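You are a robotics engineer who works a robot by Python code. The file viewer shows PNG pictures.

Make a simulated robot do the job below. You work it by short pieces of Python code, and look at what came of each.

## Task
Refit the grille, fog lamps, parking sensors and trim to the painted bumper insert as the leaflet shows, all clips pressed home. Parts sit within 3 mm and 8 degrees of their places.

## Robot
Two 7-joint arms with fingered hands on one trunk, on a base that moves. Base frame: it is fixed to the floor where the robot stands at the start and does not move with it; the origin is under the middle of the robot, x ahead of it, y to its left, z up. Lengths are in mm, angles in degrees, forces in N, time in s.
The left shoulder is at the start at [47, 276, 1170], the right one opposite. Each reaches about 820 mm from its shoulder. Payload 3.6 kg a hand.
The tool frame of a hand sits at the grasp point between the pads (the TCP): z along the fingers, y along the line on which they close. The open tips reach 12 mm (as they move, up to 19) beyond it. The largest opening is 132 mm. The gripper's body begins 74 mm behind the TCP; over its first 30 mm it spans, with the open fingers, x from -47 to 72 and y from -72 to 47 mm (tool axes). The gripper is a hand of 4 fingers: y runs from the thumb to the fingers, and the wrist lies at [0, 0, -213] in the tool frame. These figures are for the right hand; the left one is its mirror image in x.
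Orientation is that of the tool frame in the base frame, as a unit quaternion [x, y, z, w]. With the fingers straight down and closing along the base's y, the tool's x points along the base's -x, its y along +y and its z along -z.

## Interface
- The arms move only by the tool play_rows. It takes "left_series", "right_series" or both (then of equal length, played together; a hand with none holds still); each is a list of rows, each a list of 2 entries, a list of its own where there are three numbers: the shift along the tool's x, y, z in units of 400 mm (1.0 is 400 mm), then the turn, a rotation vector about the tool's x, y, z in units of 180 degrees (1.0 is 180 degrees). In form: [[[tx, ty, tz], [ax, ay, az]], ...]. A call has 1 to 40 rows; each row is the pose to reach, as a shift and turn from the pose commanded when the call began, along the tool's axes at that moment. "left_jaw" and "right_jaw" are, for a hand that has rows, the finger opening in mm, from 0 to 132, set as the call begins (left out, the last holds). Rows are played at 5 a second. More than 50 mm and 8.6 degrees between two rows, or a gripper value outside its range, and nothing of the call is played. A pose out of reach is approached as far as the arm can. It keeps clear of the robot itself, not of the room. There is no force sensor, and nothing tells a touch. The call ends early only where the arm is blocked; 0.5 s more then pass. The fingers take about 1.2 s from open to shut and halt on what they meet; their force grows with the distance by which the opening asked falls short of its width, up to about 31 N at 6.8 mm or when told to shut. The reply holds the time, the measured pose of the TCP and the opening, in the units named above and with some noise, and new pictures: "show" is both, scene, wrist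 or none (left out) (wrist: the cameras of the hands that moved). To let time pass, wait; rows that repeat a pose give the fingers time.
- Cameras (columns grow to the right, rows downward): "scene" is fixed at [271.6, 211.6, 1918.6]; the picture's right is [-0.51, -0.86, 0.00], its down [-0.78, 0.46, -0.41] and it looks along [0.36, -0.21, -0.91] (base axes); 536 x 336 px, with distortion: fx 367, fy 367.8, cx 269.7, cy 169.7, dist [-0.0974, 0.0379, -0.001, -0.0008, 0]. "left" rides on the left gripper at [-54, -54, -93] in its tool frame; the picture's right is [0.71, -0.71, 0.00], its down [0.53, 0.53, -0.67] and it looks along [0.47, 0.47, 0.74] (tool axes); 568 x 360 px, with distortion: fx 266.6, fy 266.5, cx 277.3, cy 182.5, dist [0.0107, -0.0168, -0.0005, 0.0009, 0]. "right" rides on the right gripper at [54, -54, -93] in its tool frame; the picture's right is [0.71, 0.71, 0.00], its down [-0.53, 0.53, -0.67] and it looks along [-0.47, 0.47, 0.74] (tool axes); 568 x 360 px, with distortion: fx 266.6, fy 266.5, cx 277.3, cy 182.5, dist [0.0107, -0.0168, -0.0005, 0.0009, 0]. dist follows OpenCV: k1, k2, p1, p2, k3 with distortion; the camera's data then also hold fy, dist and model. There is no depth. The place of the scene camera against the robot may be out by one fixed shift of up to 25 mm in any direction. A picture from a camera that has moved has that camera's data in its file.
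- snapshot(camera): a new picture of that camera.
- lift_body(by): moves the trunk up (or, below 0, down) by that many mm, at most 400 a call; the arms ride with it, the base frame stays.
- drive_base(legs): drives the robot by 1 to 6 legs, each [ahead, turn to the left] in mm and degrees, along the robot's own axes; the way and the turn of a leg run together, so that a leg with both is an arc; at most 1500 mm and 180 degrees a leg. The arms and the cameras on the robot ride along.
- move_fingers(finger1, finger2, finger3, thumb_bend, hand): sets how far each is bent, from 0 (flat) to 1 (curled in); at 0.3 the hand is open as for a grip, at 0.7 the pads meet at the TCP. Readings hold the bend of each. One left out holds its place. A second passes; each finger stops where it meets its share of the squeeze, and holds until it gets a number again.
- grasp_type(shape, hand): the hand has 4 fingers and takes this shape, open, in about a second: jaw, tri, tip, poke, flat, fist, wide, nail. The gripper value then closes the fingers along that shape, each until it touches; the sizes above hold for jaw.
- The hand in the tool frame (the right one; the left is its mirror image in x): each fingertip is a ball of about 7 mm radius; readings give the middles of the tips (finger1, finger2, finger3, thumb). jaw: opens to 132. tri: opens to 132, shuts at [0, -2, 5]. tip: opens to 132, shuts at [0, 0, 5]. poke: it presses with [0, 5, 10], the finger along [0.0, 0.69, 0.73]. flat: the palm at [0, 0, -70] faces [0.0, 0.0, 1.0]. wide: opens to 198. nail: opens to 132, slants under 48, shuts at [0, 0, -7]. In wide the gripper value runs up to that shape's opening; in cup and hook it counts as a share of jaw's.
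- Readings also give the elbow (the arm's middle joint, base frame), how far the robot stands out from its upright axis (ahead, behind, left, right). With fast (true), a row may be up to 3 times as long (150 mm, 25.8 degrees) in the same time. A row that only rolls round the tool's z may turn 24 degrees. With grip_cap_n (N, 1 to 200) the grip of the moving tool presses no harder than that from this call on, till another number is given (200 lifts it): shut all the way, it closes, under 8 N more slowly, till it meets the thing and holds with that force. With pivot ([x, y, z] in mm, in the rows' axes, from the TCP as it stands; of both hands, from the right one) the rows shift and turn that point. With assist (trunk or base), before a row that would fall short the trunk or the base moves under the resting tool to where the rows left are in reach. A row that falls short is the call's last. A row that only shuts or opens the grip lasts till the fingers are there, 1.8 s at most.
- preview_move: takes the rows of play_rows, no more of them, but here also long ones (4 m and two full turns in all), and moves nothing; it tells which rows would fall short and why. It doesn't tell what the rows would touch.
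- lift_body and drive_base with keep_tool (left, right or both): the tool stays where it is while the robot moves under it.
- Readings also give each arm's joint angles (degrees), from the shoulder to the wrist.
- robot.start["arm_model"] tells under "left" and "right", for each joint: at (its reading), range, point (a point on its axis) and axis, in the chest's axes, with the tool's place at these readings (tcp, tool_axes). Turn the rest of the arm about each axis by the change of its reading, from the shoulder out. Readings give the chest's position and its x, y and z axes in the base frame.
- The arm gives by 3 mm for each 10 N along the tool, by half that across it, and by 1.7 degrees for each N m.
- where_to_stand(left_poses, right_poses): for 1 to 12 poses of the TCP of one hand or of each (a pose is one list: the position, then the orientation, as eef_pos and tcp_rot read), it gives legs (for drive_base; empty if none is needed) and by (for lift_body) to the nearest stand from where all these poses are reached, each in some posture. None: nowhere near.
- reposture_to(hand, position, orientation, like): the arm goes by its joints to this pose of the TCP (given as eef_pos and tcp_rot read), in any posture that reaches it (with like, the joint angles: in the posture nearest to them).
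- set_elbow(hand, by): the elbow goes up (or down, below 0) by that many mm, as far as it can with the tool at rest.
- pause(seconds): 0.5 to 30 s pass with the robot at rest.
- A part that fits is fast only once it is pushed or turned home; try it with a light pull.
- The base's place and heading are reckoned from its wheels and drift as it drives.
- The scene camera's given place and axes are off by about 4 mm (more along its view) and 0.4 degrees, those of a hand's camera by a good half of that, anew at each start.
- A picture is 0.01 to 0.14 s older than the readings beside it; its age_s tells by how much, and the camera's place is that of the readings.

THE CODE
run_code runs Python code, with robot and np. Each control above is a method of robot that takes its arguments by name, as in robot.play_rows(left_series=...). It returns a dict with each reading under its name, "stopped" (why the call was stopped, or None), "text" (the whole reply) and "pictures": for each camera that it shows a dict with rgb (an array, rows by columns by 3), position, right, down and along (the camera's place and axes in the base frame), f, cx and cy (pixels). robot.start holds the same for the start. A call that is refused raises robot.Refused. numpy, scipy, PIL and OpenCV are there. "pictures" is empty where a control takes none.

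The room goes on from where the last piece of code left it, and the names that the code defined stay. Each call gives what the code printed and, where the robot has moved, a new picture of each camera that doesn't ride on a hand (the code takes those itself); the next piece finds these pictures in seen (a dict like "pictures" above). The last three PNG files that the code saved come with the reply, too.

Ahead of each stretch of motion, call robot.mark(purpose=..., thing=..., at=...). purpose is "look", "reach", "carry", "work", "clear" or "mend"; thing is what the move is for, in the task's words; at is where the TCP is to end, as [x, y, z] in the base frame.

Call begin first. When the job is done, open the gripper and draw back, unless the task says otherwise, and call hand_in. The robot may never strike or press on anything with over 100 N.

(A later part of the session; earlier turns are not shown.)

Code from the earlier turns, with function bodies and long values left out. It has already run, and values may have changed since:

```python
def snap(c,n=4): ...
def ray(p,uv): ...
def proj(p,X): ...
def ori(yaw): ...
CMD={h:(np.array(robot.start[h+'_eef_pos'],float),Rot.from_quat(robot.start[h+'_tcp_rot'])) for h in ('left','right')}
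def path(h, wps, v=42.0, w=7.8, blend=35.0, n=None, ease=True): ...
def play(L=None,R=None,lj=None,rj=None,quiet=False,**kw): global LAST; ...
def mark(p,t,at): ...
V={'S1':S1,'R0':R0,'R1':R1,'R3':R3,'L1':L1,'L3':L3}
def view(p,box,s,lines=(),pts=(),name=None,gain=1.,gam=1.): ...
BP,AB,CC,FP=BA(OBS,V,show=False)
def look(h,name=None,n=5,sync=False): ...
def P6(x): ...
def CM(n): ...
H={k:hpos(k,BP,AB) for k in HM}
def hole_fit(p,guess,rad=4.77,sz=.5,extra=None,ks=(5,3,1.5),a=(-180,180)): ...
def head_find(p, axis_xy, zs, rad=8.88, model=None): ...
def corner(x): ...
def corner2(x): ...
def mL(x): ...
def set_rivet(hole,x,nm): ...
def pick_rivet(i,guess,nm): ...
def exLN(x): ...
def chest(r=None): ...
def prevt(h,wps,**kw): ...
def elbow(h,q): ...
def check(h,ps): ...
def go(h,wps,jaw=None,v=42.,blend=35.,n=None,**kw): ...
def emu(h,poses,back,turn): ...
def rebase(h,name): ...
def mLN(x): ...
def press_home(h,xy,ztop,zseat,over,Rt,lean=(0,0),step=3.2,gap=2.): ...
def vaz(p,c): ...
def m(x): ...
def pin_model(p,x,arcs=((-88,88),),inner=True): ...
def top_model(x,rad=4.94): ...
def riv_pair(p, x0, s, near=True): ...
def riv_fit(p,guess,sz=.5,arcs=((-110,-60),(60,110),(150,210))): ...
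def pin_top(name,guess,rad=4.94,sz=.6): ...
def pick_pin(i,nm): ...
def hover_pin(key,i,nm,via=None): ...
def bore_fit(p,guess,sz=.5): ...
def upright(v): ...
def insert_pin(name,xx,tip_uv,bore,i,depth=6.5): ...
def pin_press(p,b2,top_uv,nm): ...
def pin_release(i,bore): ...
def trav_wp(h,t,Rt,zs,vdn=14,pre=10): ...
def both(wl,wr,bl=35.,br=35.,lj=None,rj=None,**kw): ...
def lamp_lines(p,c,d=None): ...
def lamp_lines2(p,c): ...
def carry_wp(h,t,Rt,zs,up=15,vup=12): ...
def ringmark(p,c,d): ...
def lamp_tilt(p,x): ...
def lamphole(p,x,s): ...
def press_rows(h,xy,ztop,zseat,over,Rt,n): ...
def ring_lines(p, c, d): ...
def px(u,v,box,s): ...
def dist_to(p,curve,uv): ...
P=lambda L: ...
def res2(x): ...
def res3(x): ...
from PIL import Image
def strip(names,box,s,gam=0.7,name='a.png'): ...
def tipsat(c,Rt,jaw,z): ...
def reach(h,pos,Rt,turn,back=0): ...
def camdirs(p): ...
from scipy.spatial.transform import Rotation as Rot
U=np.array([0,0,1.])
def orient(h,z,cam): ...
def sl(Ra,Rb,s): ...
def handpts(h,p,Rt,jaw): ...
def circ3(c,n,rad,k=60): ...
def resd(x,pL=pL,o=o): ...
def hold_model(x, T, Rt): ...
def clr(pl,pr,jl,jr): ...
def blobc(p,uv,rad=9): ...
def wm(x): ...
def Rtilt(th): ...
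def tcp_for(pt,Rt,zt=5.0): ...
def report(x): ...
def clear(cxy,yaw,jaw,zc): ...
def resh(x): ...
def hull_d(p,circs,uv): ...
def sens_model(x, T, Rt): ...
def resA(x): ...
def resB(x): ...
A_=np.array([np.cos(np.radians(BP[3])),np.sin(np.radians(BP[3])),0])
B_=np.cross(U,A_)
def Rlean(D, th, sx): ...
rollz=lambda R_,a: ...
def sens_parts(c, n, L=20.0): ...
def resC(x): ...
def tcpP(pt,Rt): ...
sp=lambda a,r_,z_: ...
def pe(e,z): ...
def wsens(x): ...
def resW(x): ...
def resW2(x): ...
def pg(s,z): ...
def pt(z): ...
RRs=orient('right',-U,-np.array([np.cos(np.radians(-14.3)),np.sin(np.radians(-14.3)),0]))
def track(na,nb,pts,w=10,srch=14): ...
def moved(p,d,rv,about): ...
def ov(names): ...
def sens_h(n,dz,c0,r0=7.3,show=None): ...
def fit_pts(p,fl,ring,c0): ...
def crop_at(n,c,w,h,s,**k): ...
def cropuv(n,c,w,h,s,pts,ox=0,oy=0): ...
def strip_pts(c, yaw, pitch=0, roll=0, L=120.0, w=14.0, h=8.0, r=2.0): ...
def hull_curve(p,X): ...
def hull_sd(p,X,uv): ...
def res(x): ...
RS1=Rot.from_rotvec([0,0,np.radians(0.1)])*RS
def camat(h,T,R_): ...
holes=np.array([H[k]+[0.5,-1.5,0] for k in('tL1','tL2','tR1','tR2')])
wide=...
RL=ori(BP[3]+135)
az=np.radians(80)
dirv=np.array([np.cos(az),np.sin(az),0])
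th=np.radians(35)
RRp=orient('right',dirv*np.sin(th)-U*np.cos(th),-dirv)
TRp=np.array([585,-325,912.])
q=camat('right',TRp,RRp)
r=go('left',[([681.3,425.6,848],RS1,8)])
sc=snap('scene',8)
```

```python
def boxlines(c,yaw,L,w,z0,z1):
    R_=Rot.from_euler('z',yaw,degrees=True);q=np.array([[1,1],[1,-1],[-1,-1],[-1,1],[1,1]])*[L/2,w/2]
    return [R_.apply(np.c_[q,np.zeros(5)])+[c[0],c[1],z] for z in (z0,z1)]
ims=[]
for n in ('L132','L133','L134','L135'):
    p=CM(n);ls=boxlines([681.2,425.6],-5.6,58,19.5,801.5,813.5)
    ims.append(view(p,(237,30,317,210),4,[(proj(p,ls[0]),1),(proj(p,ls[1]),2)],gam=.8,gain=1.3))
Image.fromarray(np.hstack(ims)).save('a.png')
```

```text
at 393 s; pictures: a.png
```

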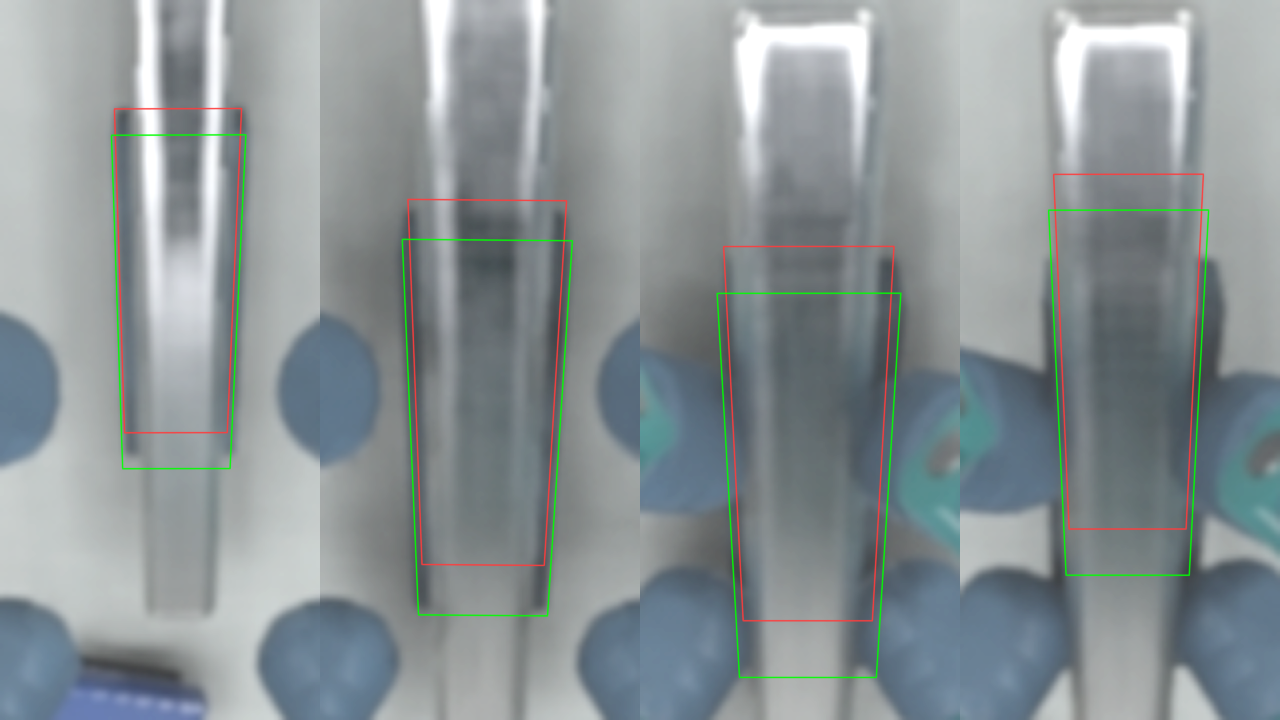

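```python
ks=[k for k in V if 'rgb' in V[k]]
print(len(ks),ks)
lc=np.array([880,-300,900.])
out=[]
for k in ks:
    p=V[k]
    if k.startswith('S'): continue
    try: uv=proj(p,lc)
    except Exception as e: continue
    if 0<uv[0]<568 and 0<uv[1]<290: out.append((int(np.linalg.norm(lc-p['position'])),k,np.round(uv).tolist()))
print(sorted(out))
```

```text
203 ['S1', 'R0', 'R1', 'R3', 'L1', 'L3', 'R4', 'R5', 'R6', 'R7', 'L7', 'R8', 'L8', 'R9', 'L9', 'R10', 'R11', 'R12', 'R13', 'R14', 'R15', 'R16', 'R17', 'R18', 'R19', 'R20', 'R21', 'L21', 'R22', 'R23', 'R24', 'R25', 'R26', 'R27', 'Ra3', 'Rb3', 'R28', 'R29a', 'R29b', 'Ra4', 'Rb4', 'R30', 'R31', 'R32', 'R33', 'R33b', 'R35', 'L35', 'R36a', 'R36b', 'R37', 'L37', 'R38', 'R39', 'R40', 'R41', 'R42', 'R43', 'R44', 'R45', 'Pa1', 'Pb1', 'Pc1', 'Pd1', 'Pe1', 'tmp', 'Pa2', 'Pb2', 'Pc2', 'Pd2', 'Pe2', 'Pa3', 'Pb3', 'Pc3', 'Pd3', 'Pe3', 'S2', 'S0', 'R50', 'L50', 'R51', 'L51', 'R52', 'L52', 'R53', 'L53', 'R54', 'L54', 'R55', 'L55', 'R56', 'L56', 'R57', 'L57', 'L58', 'L59', 'L60', 'L61', 'L62', 'L63', 'L64', 'L65', 'L66', 'L67', 'L68', 'R60', 'R61', 'L69', 'R62', 'R63', 'R64', 'L70', 'R65', 'R66', 'R67', 'R68', 'R69', 'L71', 'R70', 'L72', 'L73', 'L74', 'L75', 'L76', 'L77', 'R71', 'L78', 'R72', 'L79', 'R73', 'L80', 'R74', 'L81', 'L82', 'R75', 'L83', 'R76', 'L84', 'L85', 'L86', 'L87', 'L88', 'L89', 'L90', 'L91', 'L92', 'L93', 'L94', 'L95', 'L96', 'L97', 'L98', 'L99', 'L100', 'L101', 'L102', 'L103', 'L104', 'L105', 'L106', 'L107', 'L108', 'L109', 'R77', 'L110', 'L111', 'L112', 'L113', 'L114', 'L115', 'L116', 'L117', 'L118', 'L119', 'L120', 'L121', 'L122', 'L123', 'L124', 'L125', 'L126', 'L127', 'L128', 'L129', 'L130', 'R78', 'L131', 'R79', 'R80', 'R81', 'R82', 'R83', 'R84', 'R85', 'R86', 'R87', 'R88', 'L132', 'L133', 'R89', 'L134', 'L135',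 'S3']
[(229, 'R78', [412.0, 278.0]), (409, 'R72', [218.0, 271.0]), (409, 'R73', [218.0, 271.0]), (409, 'R74', [218.0, 271.0]), (409, 'R75', [218.0, 271.0]), (425, 'R76', [221.0, 251.0]), (488, 'R1', [154.0, 194.0]), (664, 'R0', [54.0, 229.0])]
at 393 s; pictures: none, as the robot has not moved
```

```python
view(V['R1'],(0,60,330,330),4,name='a.png',gam=.9)
view(V['R78'],(200,180,568,360),4,name='b.png',gam=.9)
view(sc,(265,0,400,125),8,name='c.png')
```

```text
at 393 s; pictures: a.png, b.png, c.png
```

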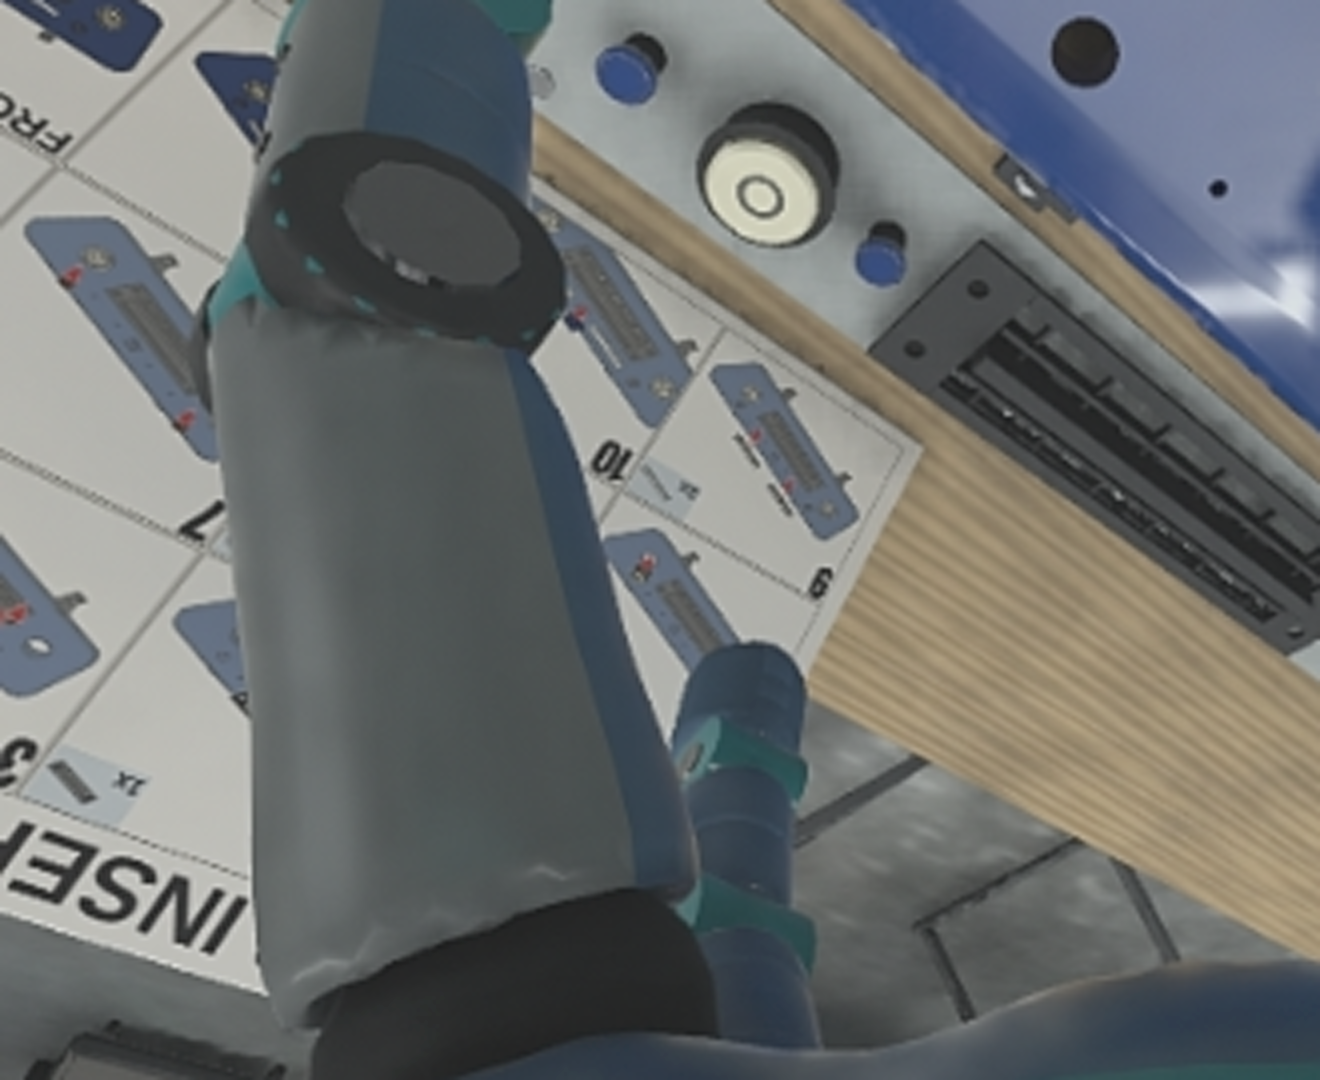

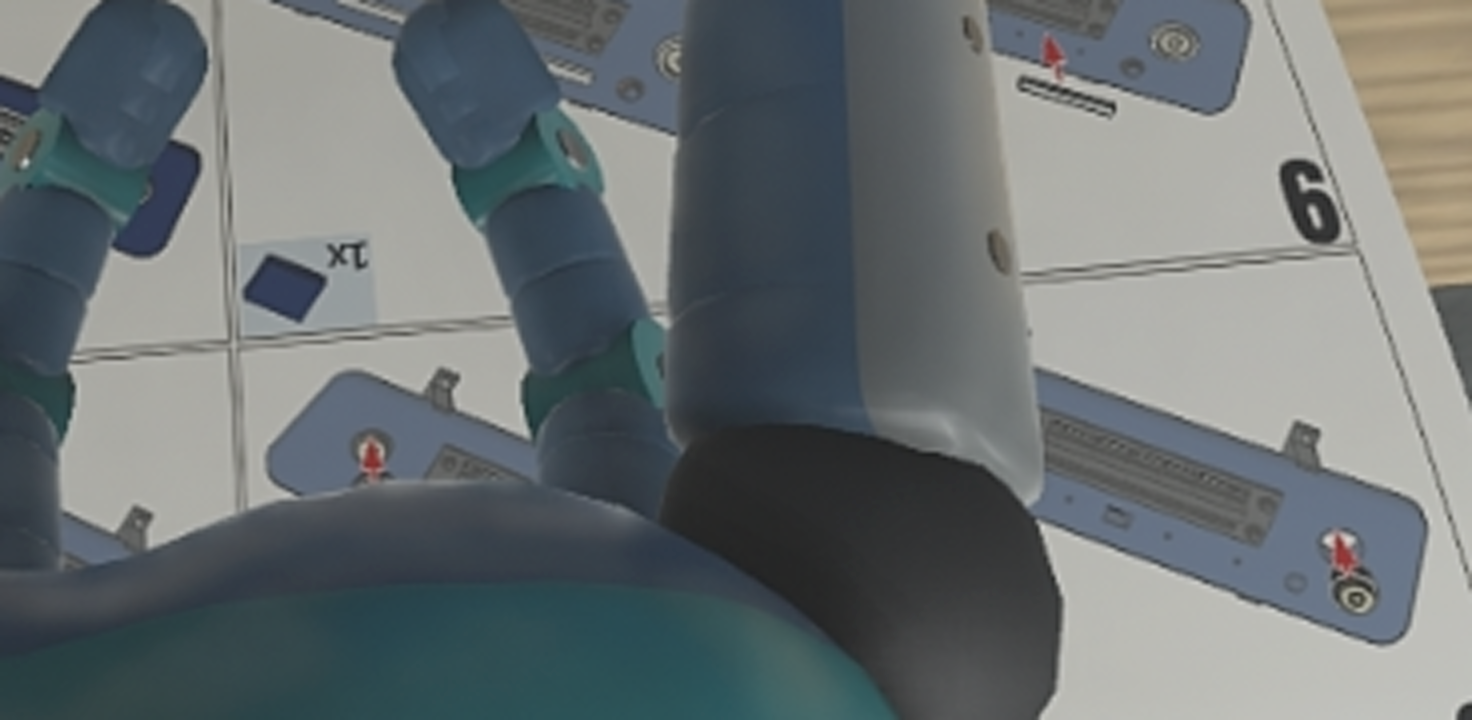

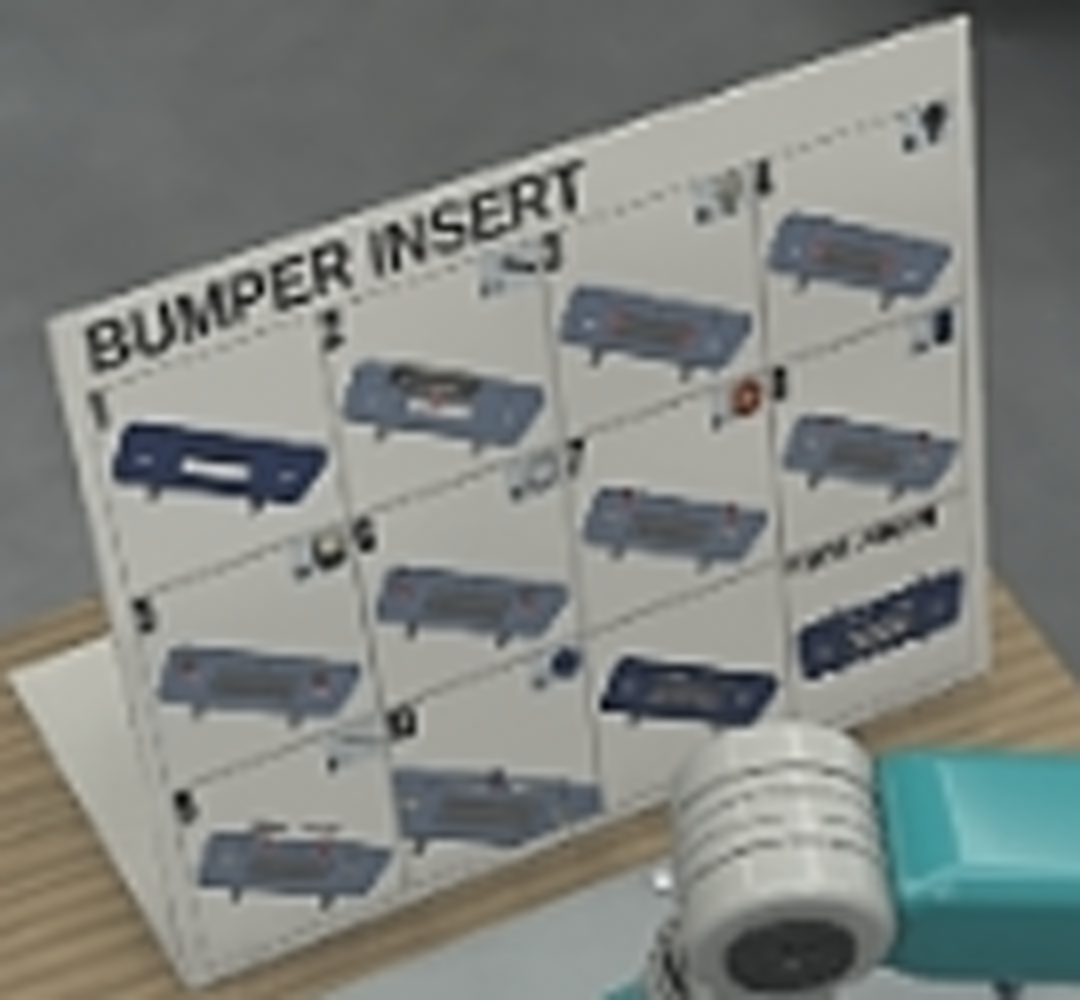

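```python
mark('mend','left trim strip',[681.3,425.6,828.2])
r=go('left',[([681.3,425.6,830],RS1,9),([681.3,425.6,825.0],RS1,3)],blend=2)
r=play(L=[CMD['left'],(np.array([681.3,425.6,826.5]),RS1),(np.array([681.3,425.6,828.2]),RS1)][:1],lj=34)
look('left','L136',n=6)
p=CM('L136')
ls=boxlines([681.2,425.6],-5.6,57,19.5,801.5,813.5)
view(p,(177,0,377,270),4,[hull_curve(p,strip_pts([681.47,425.7,823],-5.62)),(proj(p,ls[1]),2)],name='a.png',gam=.7)
```

```text
left t 394.5 at [681.2 424.3 825.6] err [-0.1 -1.3  0.6] rot [-0.   0.4  0.2] w 21.4 q [ 58. 102. -85. 107. -83.  57. -20.]
left t 395.6 at [681.  426.1 823.1] err [-0.3  0.5 -1.9] rot [-0.   0.4  0.2] w 33.6 q [ 58. 102. -86. 107. -83.  57. -20.]
look left L136 cmd [681.3 425.6 825. ] cam-cmd [ 0.6  0.4 -0.9] [-0.03, 0.36, 0.24] eef-cmd [-0.3  0.5 -1.9] [-0.01, 0.36, 0.2]
at 396 s; pictures: scene, a.png
```

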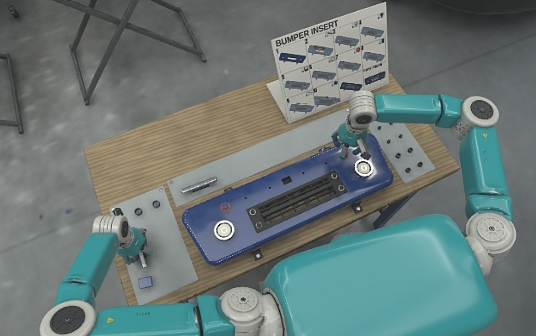

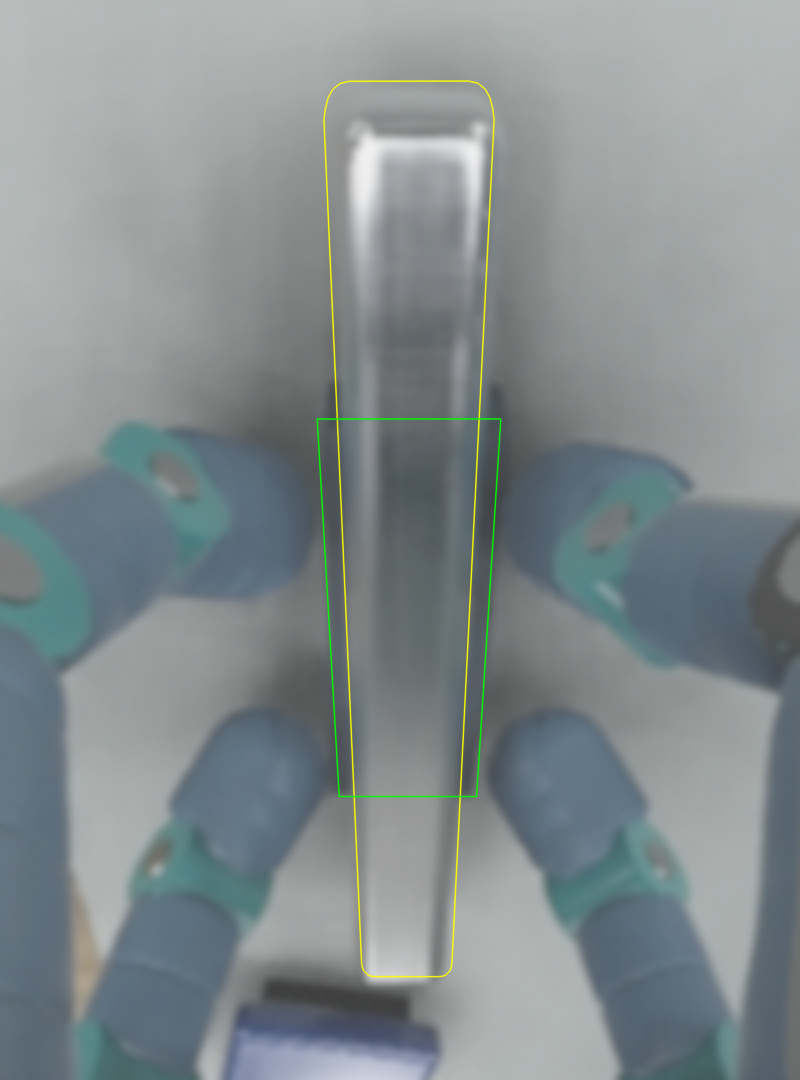

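```python
def tri(obs):
    A=[];b=[]
    for n,uv in obs:
        p=CM(n);d=ray(p,np.array(uv,float));d=d/np.linalg.norm(d);M=np.eye(3)-np.outer(d,d);A.append(M);b.append(M@p['position'])
    X=np.linalg.lstsq(np.vstack(A),np.concatenate(b),rcond=None)[0]
    return np.round(X,1),[np.round(proj(CM(n),X)-uv,1).tolist() for n,uv in obs]
for n in('L132','L133','L134','L135','L136'):
    g=V[n]['rgb'].astype(float).mean(2)
    pr=g[:60,274:285].mean(1);i=np.argmax(pr);sub=(pr[i-1]-pr[i+1])/(2*(pr[i-1]-2*pr[i]+pr[i+1]))
    pf=g[170:256,274:280].mean(1);d=np.diff(pf)
    print(n,'near hl',round(i+sub,2),'far',[(170.5+j,round(d[j],1)) for j in np.argsort(-abs(d))[:4]])
Image.fromarray(np.hstack([view(CM(n),(247,130,307,260),6,gam=.9,gain=1.5) for n in ('L132','L133','L136')])).save('a.png')
```

```text
L132 near hl 6.01 far [(np.float64(225.5), np.float64(26.1)), (np.float64(226.5), np.float64(20.6)), (np.float64(204.5), np.float64(19.1)), (np.float64(203.5), np.float64(17.6))]
L133 near hl 23.6 far [(np.float64(227.5), np.float64(-22.9)), (np.float64(228.5), np.float64(-18.3)), (np.float64(245.5), np.float64(17.5)), (np.float64(246.5), np.float64(16.1))]
L134 near hl 38.16 far [(np.float64(243.5), np.float64(-47.1)), (np.float64(242.5), np.float64(-36.1)), (np.float64(244.5), np.float64(-29.8)), (np.float64(241.5), np.float64(-12.1))]
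L135 near hl 38.16 far [(np.float64(243.5), np.float64(-29.8)), (np.float64(242.5), np.float64(-26.7)), (np.float64(244.5), np.float64(-12.2)), (np.float64(254.5), np.float64(9.7))]
L136 near hl 35.92 far [(np.float64(245.5), np.float64(-46.1)), (np.float64(244.5), np.float64(-37.5)), (np.float64(246.5), np.float64(-23.9)), (np.float64(248.5), np.float64(-10.7))]
at 396 s; pictures: a.png
```

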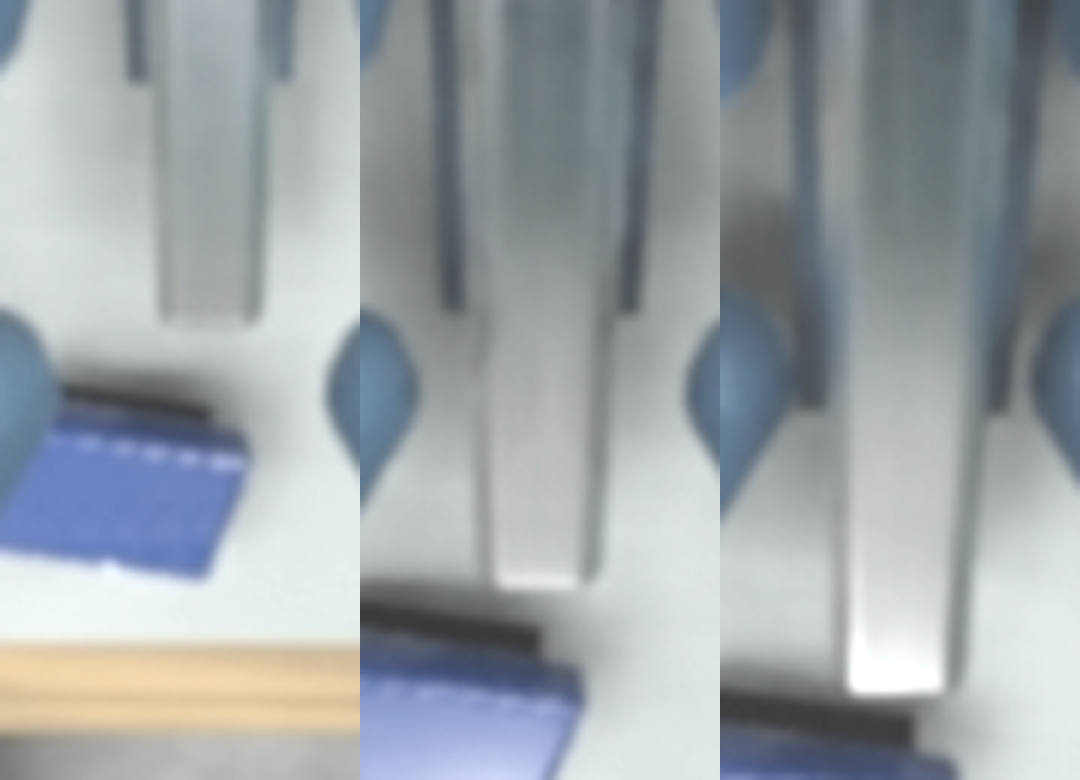

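```python
def CMr(n):
    p=V[n];q=dict(p);q['cmd']=(p['cmd'][0],Rot.from_quat([p['eef'][1].as_quat(),p['camtool'][1].as_quat()]).mean());return CM(q)
def tri2(obs,F=CM):
    A=[];b=[]
    for n,uv in obs:
        p=F(n);d=ray(p,np.array(uv,float));d=d/np.linalg.norm(d);M=np.eye(3)-np.outer(d,d);A.append(M);b.append(M@p['position'])
    X=np.linalg.lstsq(np.vstack(A),np.concatenate(b),rcond=None)[0]
    return np.round(X,1),[np.round(proj(F(n),X)-uv,1).tolist() for n,uv in obs]
for F in (CM,CMr):
    print('strip far',tri2([('L132',(282,183.7)),('L133',(276.7,227.8)),('L136',(276.3,245.2))],F))
    print('block far',tri2([('L132',(281.6,143.3)),('L133',(276.8,181.8)),('L136',(277,198.3))],F))
    print('strip near',tri2([('L132',(282,6.0)),('L133',(278.5,23.6)),('L136',(281,35.9))],F))
    print('block near bottom',tri2([('L132',(282,56.7)),('L133',(278,82.3)),('L136',(280,95.3))],F))
```

```text
strip far (array([631.2, 430.6, 830.1]), [[-1.6, -0.0], [0.0, -0.5], [2.0, 0.5]])
block far (array([659.7, 427.9, 820.2]), [[-1.1, -0.0], [0.2, -0.2], [1.2, 0.2]])
strip near (array([742.3, 419.6, 842.8]), [[0.3, 0.1], [1.1, -0.5], [-1.7, 0.4]])
block near bottom (array([714.1, 422.1, 815.1]), [[-0.3, 0.0], [1.0, -0.2], [-0.6, 0.2]])
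strip far (array([631.2, 430.6, 830.4]), [[-1.4, 0.0], [0.1, -0.5], [1.7, 0.5]])
block far (array([659.5, 427.9, 820.2]), [[-1.1, 0.0], [0.3, -0.2], [1.1, 0.2]])
strip near (array([741.8, 419.6, 840.1]), [[-0.3, 0.0], [1.1, -0.4], [-0.7, 0.4]])
block near bottom (array([713.7, 422.1, 814.2]), [[-0.6, 0.0], [1.0, -0.3], [-0.3, 0.3]])
at 396 s; pictures: none, as the robot has not moved
```

```python
def CMm(n):
    p=V[n];q=dict(p);t=(p['eef'][0]+p['camtool'][0])/2
    q['cmd']=(t-np.array([-.3,.3,-.4]),Rot.from_quat([p['eef'][1].as_quat(),p['camtool'][1].as_quat()]).mean());return CM(q)
for F in (CMm,):
    print('strip far',tri2([('L132',(282,183.7)),('L133',(276.7,227.8)),('L136',(276.3,245.2))],F))
    print('block far',tri2([('L132',(281.6,143.3)),('L133',(276.8,181.8)),('L136',(277,198.3))],F))
    print('strip near',tri2([('L132',(282,6.0)),('L133',(278.5,23.6)),('L136',(281,35.9))],F))
    print('block near bottom',tri2([('L132',(282,56.7)),('L133',(278,82.3)),('L136',(280,95.3))],F))
# scale from widths: block far edge width in px
for n,w in (('L132',(292-128)/6),('L133',(640-441)/6),('L136',(1007-795)/6)):
    print(n,w,V[n]['cmd'][0][2])
# fingertips overlay
p=CM('L136');T,Rt=V['L136']['cmd']
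tips=T+Rt.apply(V['L136']['tips'])
cs=[proj(p,circ3(t,t-p['position'],7.4)) for t in tips]
p2=CM('L135');T,Rt=V['L135']['cmd'];tips=T+Rt.apply(V['L135']['tips'])
cs2=[proj(p2,circ3(t,t-p2['position'],7.4)) for t in tips]
Image.fromarray(np.hstack([view(p,(207,90,347,230),5,cs,gam=.7),view(p2,(207,90,347,230),5,cs2,gam=.7)])).save('a.png')
```

```text
strip far (array([622.9, 431.2, 823.6]), [[-0.7, 0.2], [-1.2, -1.0], [2.2, 0.9]])
block far (array([651.1, 428.5, 810.7]), [[-0.4, 0.1], [-1.1, -0.6], [1.7, 0.5]])
strip near (array([735. , 419.9, 808.6]), [[0.5, 0.0], [-0.8, 0.1], [0.2, -0.2]])
block near bottom (array([705.5, 422.6, 794. ]), [[0.1, 0.1], [-0.6, -0.3], [0.4, 0.2]])
L132 27.333333333333332 880.0
L133 33.166666666666664 838.0
L136 35.333333333333336 825.0
at 396 s; pictures: a.png
```

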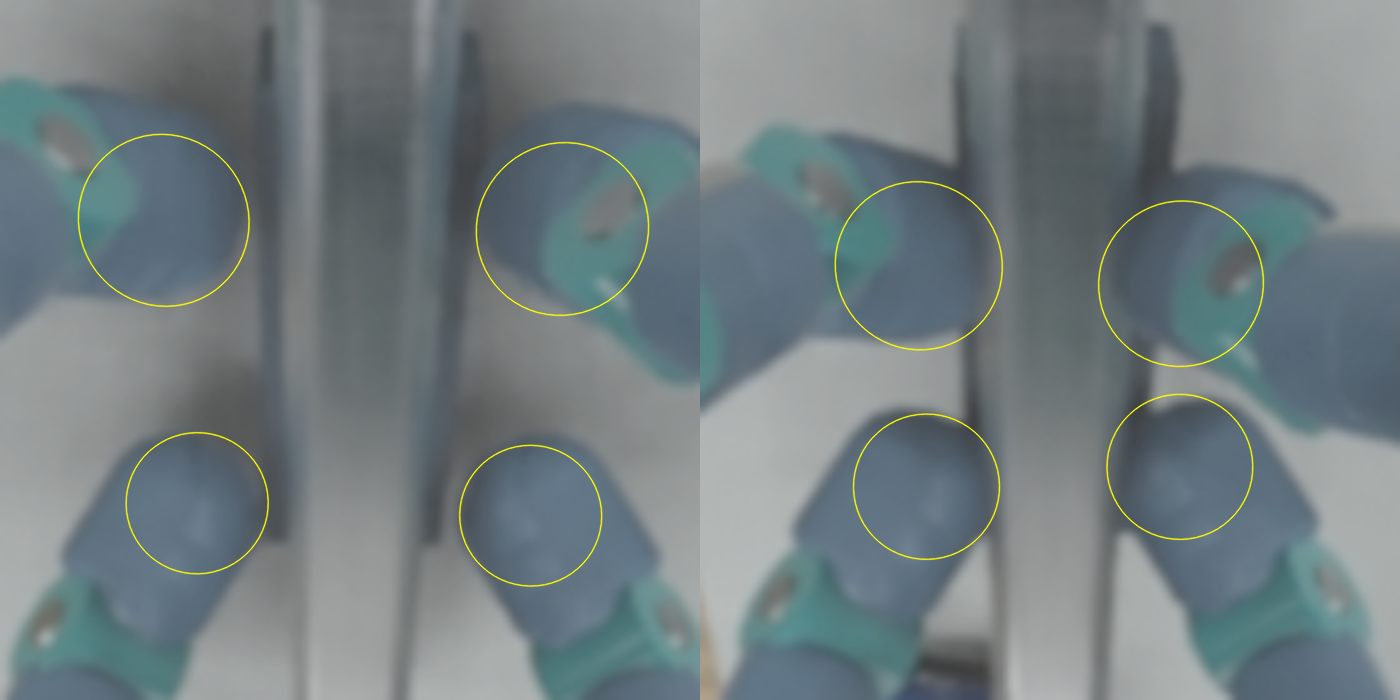

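```python
r=go('left',[([681.3,425.6,829.4],RS1,3)])
r=play(L=[CMD['left']],lj=18.5,grip_cap_n=9)
print(r['left_fingertips'])
look('left','L137',n=6)
mark('carry','left trim strip',[681.3,425.6,846])
r=go('left',[([681.3,425.6,846],RS1,6)])
print(r['left_fingertips'])
look('left','L138',n=6)
strip(['L137','L138'],(207,0,347,270),4)
```

```text
left t 396.4 at [681.  425.8 828.2] err [-0.3  0.2 -1.2] rot [-0.   0.4  0.2] w 33.5 q [ 58. 103. -85. 107. -83.  58. -20.]
left t 397.6 at [680.9 425.9 828.1] err [-0.4  0.3 -1.3] rot [-0.   0.4  0.2] w 23.5 q [ 58. 103. -85. 107. -83.  58. -20.]
[[-15.7, -0.2, 4.8], [0.1, 15.1, 4.3], [14.7, -0.2, 4.5], [0.6, -15.6, 4.1]]
look left L137 cmd [681.3 425.6 829.4] cam-cmd [0.6 0.5 0.1] [-0.05, 0.31, 0.09] eef-cmd [-0.4  0.3 -1.3] [-0.01, 0.36, 0.2]
left t 398.8 at [679.6 426.2 844.8] err [-1.7  0.6 -1.2] rot [-0.   0.4  0.2] w 23.5 q [ 60. 105. -84. 108. -82.  60. -21.]
[[-15.7, -0.2, 4.8], [0.1, 15.1, 4.3], [14.7, -0.2, 4.5], [0.6, -15.6, 4.1]]
look left L138 cmd [681.3 425.6 846. ] cam-cmd [0.4 2.  1.6] [-0.0, 0.44, 0.23] eef-cmd [-1.7  0.6 -1.2] [-0.01, 0.36, 0.2]
at 399 s; pictures: scene, a.png
```

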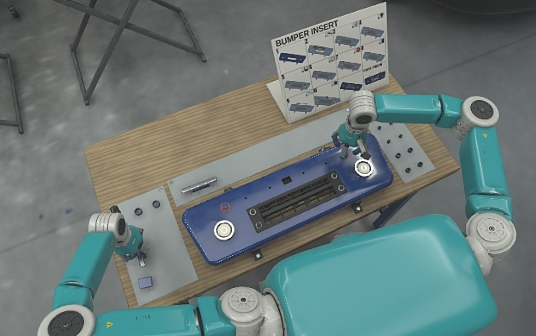

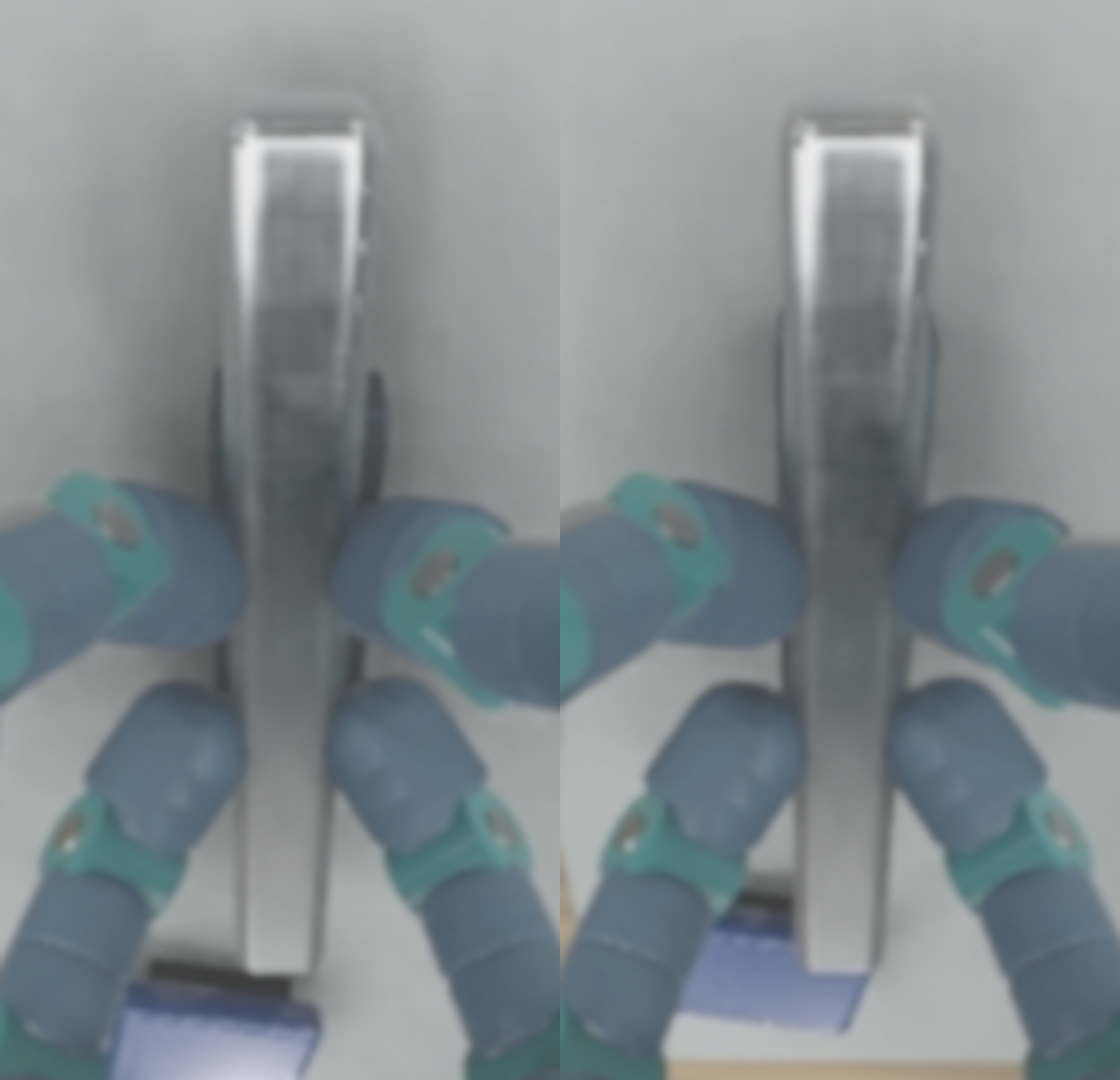

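```python
def smark(n):
    g=V[n]['rgb'].astype(float).mean(2)
    pr=g[:60,274:285].mean(1);i=np.argmax(pr);sub=(pr[i-1]-pr[i+1])/(2*(pr[i-1]-2*pr[i]+pr[i+1]))
    pf=g[232:256,273:280].mean(1);d=np.diff(pf);j=np.argmin(d[:14]);sj=(d[j-1]-d[j+1])/(2*(d[j-1]-2*d[j]+d[j+1]))
    return round(i+sub,2),round(232.5+j+sj,2)
for n in('L135','L136','L137','L138'): print(n,smark(n))
RL=ori(BP[3]+135)
cL=(holes[0]+holes[1])/2
TA=np.r_[cL[:2]+20*A_[:2]+0*B_[:2],918.]
wl=[([681.3,422,900],sl(RS1,RL,.03),30),([678,380,920],sl(RS1,RL,.12)),(TA,RL)]
wr=[([600,-300,925],sl(RRs,RRp,.5)),(TRp,RRp)]
print(TA,prevt('left',wl,v=32,w=6),len(path('left',wl,v=32,w=6)))
```

```text
L135 (np.float64(38.16), np.float64(243.17))
L136 (np.float64(35.92), np.float64(245.29))
L137 (np.float64(35.66), np.float64(243.04))
L138 (np.float64(35.69), np.float64(242.77))
[663.8  34.7 918. ] every row is in reach 18
at 399 s; pictures: scene
```

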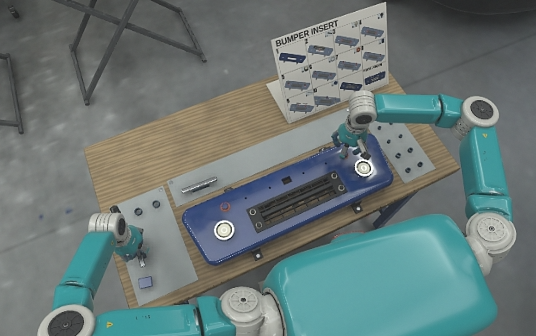

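```python
mark('carry','left trim strip',TA)
pl=path('left',wl,v=32,w=6);pr=path('right',wr,n=len(pl)-4)
check('left',pl);check('right',pr)
r=play(L=pl,R=pr)
print(r['left_fingertips'])
look('left','L139',n=8);look('right','R90')
print(smark('L139'))
view(CM('L139'),(0,0,568,360),2.4,name='a.png',gam=.7)
view(CM('R90'),(160,90,400,290),4,name='b.png',gam=.7)
```

```text
left t 402.9 at [663.3  35.8 917.3] err [-0.5  1.1 -0.7] rot [ 0.2 -0.1  0.1] w 23.3 q [ 88.  53. -80. 111. -86.  82. 130.]
right t 402.9 at [ 585.8 -325.9  912.1] err [ 0.8 -0.9  0.1] rot [ 0.1  0.3 -0.1] w 38.6 q [ 55.  67. -52. 107. 108. -68. -95.]
[[-15.1, 0.0, 4.4], [0.1, 15.1, 4.3], [15.5, 0.1, 3.9], [0.6, -15.6, 4.1]]
look left L139 cmd [663.8  34.7 918. ] cam-cmd [ 0.4 -0.   1.2] [0.24, 0.06, 0.04] eef-cmd [-0.5  1.1 -0.7] [0.21, -0.1, 0.11]
look right R90 cmd [ 585. -325.  912.] cam-cmd [-0.2 -0.5 -0. ] [0.03, 0.24, -0.21] eef-cmd [ 0.8 -0.9  0.1] [0.09, 0.3, -0.12]
(np.float64(34.75), np.float64(241.05))
at 403 s; pictures: scene, a.png, b.png
```

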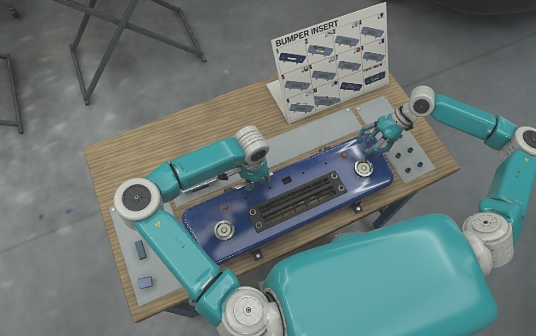

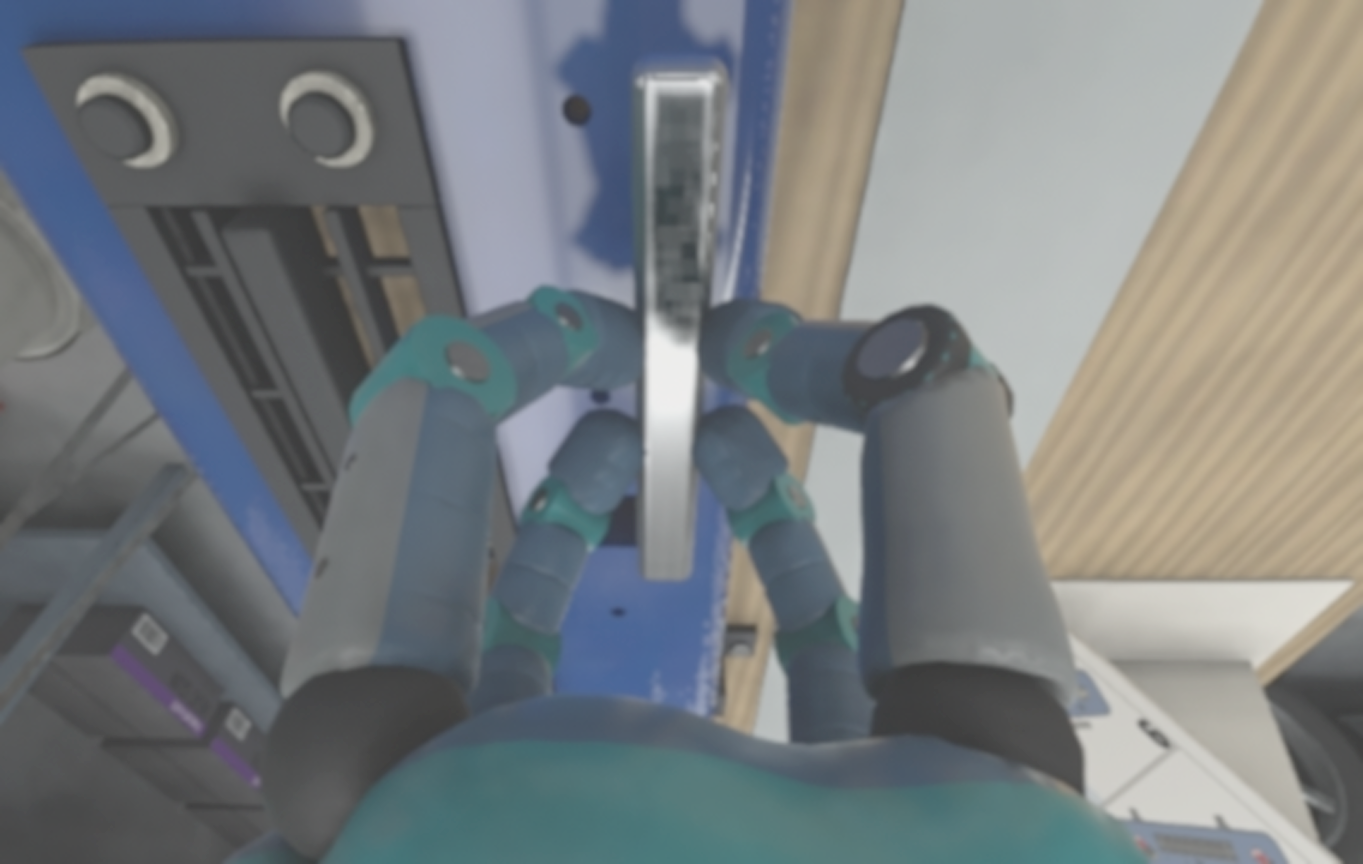

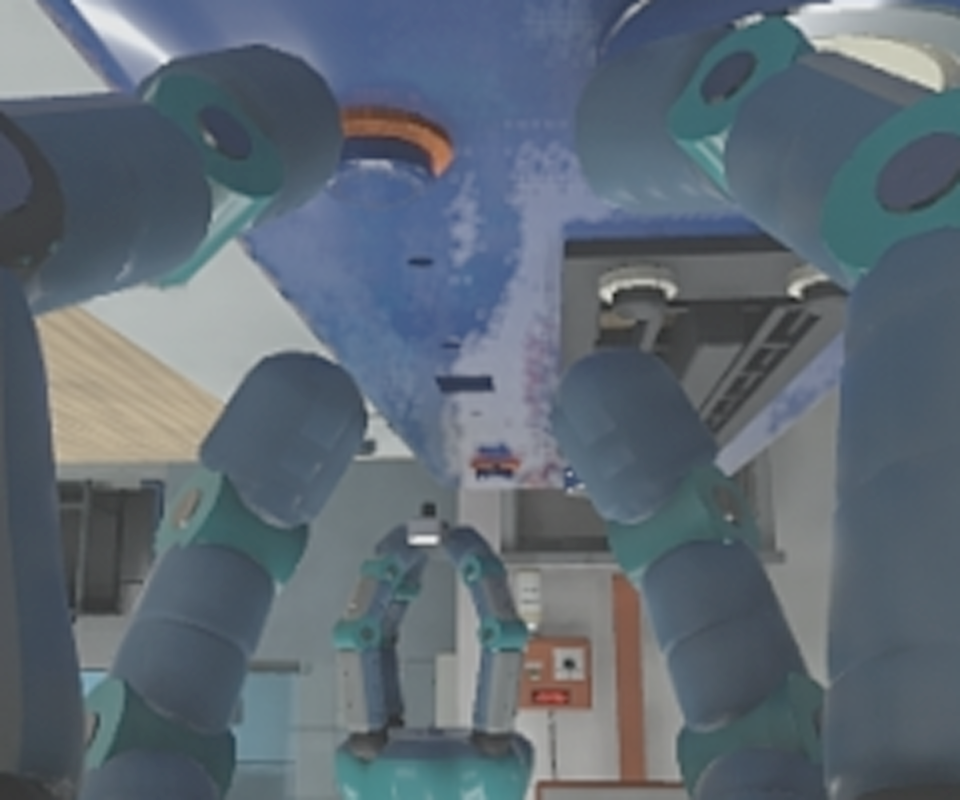

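```python
p=CM('L139');T,Rt=CMD['left']
def holec(p,uv,rad=9):
    a=np.asarray(p['rgb']).astype(float)[...,2];u0,v0=int(round(uv[0])),int(round(uv[1]))
    ys,xs=np.mgrid[v0-rad[1]:v0+rad[1]+1,u0-rad[0]:u0+rad[0]+1];w=a[ys,xs]
    return w,xs,ys
a=view(p,(225,15,315,105),10,gam=.8);b=view(p,(230,150,310,262),8,gam=.8)
Image.fromarray(np.hstack([a[:896],b])).save('a.png')
g=p['rgb'].astype(float)
for v in (36,45,60,80,100,115,168,205,220,235):
    print(v,np.round((g[v-1:v+2,256:310,2]-g[v-1:v+2,256:310,0]).mean(0)).astype(int).tolist())
print('near',[(20+i,int(q[0]),int(q[2]-q[0])) for i,q in enumerate(g[20:42,278:290].mean(1))])
print('far',[(235+i,int(q[0]),int(q[2]-q[0])) for i,q in enumerate(g[235:248,273:282].mean(1))])
q=CM('R90');view(q,(250,205,285,235),24,name='b.png',gam=.8)
```

```text
36 [49, 49, 48, 48, 47, 44, 36, 27, 19, 14, 11, 9, 8, 6, 5, 5, 5, 5, 6, 5, 6, 5, 5, 6, 5, 6, 5, 5, 5, 5, 5, 4, 5, 4, 4, 4, 4, 3, 4, 3, 3, 2, 1, -1, -2, -1, 3, 11, 20, 28, 33, 37, 41, 45]
45 [48, 48, 48, 48, 48, 44, 37, 28, 20, 16, 14, 12, 10, 8, 7, 6, 6, 7, 7, 7, 8, 8, 8, 8, 8, 8, 7, 7, 7, 8, 7, 7, 7, 7, 7, 6, 6, 6, 5, 5, 4, 2, 1, 0, 0, 3, 9, 16, 21, 26, 30, 37, 42, 47]
60 [46, 47, 48, 47, 48, 44, 38, 29, 22, 17, 15, 13, 11, 9, 8, 8, 7, 7, 7, 8, 8, 8, 9, 9, 8, 8, 8, 7, 7, 8, 8, 7, 6, 7, 7, 6, 6, 5, 5, 4, 2, 1, 0, 0, 3, 9, 16, 21, 25, 30, 36, 41, 45, 47]
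80 [46, 46, 47, 46, 47, 44, 38, 31, 24, 20, 19, 17, 14, 11, 8, 8, 8, 8, 9, 9, 10, 10, 10, 10, 10, 9, 9, 8, 7, 7, 7, 6, 6, 6, 6, 6, 5, 4, 3, 2, 1, 1, 2, 6, 12, 17, 21, 24, 28, 33, 37, 37, 35, 32]
100 [48, 48, 48, 48, 48, 46, 42, 35, 27, 21, 17, 15, 12, 9, 7, 6, 6, 5, 6, 6, 6, 6, 6, 6, 6, 5, 6, 5, 6, 6, 6, 6, 6, 5, 5, 5, 3, 2, 2, 0, 1, 7, 14, 23, 29, 30, 31, 31, 30, 29, 25, 24, 26, 32]
115 [24, 25, 25, 24, 24, 23, 22, 21, 20, 19, 17, 14, 12, 8, 7, 6, 6, 5, 5, 6, 6, 6, 7, 7, 7, 6, 7, 7, 7, 8, 8, 8, 8, 8, 8, 7, 6, 5, 4, 5, 8, 12, 16, 19, 20, 21, 20, 19, 19, 21, 27, 35, 41, 46]
168 [33, 34, 35, 36, 36, 35, 33, 30, 26, 20, 15, 11, 7, 5, 3, 1, -1, -1, -2, -1, -2, -2, -2, -2, -2, -2, -2, -2, -1, -1, 0, 1, 3, 4, 6, 10, 18, 26, 33, 37, 39, 41, 40, 40, 40, 39, 37, 36, 33, 31, 29, 29, 29, 24]
205 [34, 32, 32, 31, 33, 35, 37, 36, 31, 22, 13, 7, 5, 4, 4, 4, 3, 3, 3, 3, 3, 3, 3, 3, 3, 3, 3, 2, 2, 3, 2, 3, 6, 14, 27, 41, 51, 55, 56, 53, 48, 43, 38, 34, 32, 32, 32, 32, 32, 32, 32, 32, 32, 31]
220 [12, 11, 11, 11, 11, 10, 10, 10, 10, 10, 9, 8, 6, 5, 4, 4, 3, 3, 3, 3, 3, 3, 3, 2, 2, 2, 2, 2, 2, 2, 3, 7, 17, 33, 48, 59, 64, 65, 66, 67, 66, 65, 61, 56, 50, 45, 40, 37, 34, 33, 33, 36, 38, 39]
235 [58, 58, 58, 57, 57, 58, 58, 55, 50, 40, 28, 17, 9, 6, 4, 4, 3, 3, 3, 2, 2, 3, 3, 3, 3, 3, 2, 2, 2, 3, 8, 19, 34, 50, 60, 65, 67, 68, 68, 67, 64, 59, 55, 50, 45, 39, 28, 12, -7, -24, -35, -39, -40, -38]
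near [(20, 41, 51), (21, 42, 53), (22, 45, 54), (23, 50, 53), (24, 54, 51), (25, 59, 46), (26, 64, 40), (27, 71, 33), (28, 77, 26), (29, 91, 19), (30, 122, 13), (31, 141, 8), (32, 134, 6), (33, 151, 4), (34, 185, 4), (35, 191, 4), (36, 175, 5), (37, 158, 5), (38, 140, 6), (39, 118, 6), (40, 95, 6), (41, 80, 6)]
far [(235, 107, 2), (236, 107, 2), (237, 108, 2), (238, 108, 3), (239, 107, 4), (240, 101, 11), (241, 87, 25), (242, 70, 43), (243, 59, 58), (244, 55, 66), (245, 54, 68), (246, 53, 68), (247, 52, 69)]
at 403 s; pictures: a.png, b.png
```

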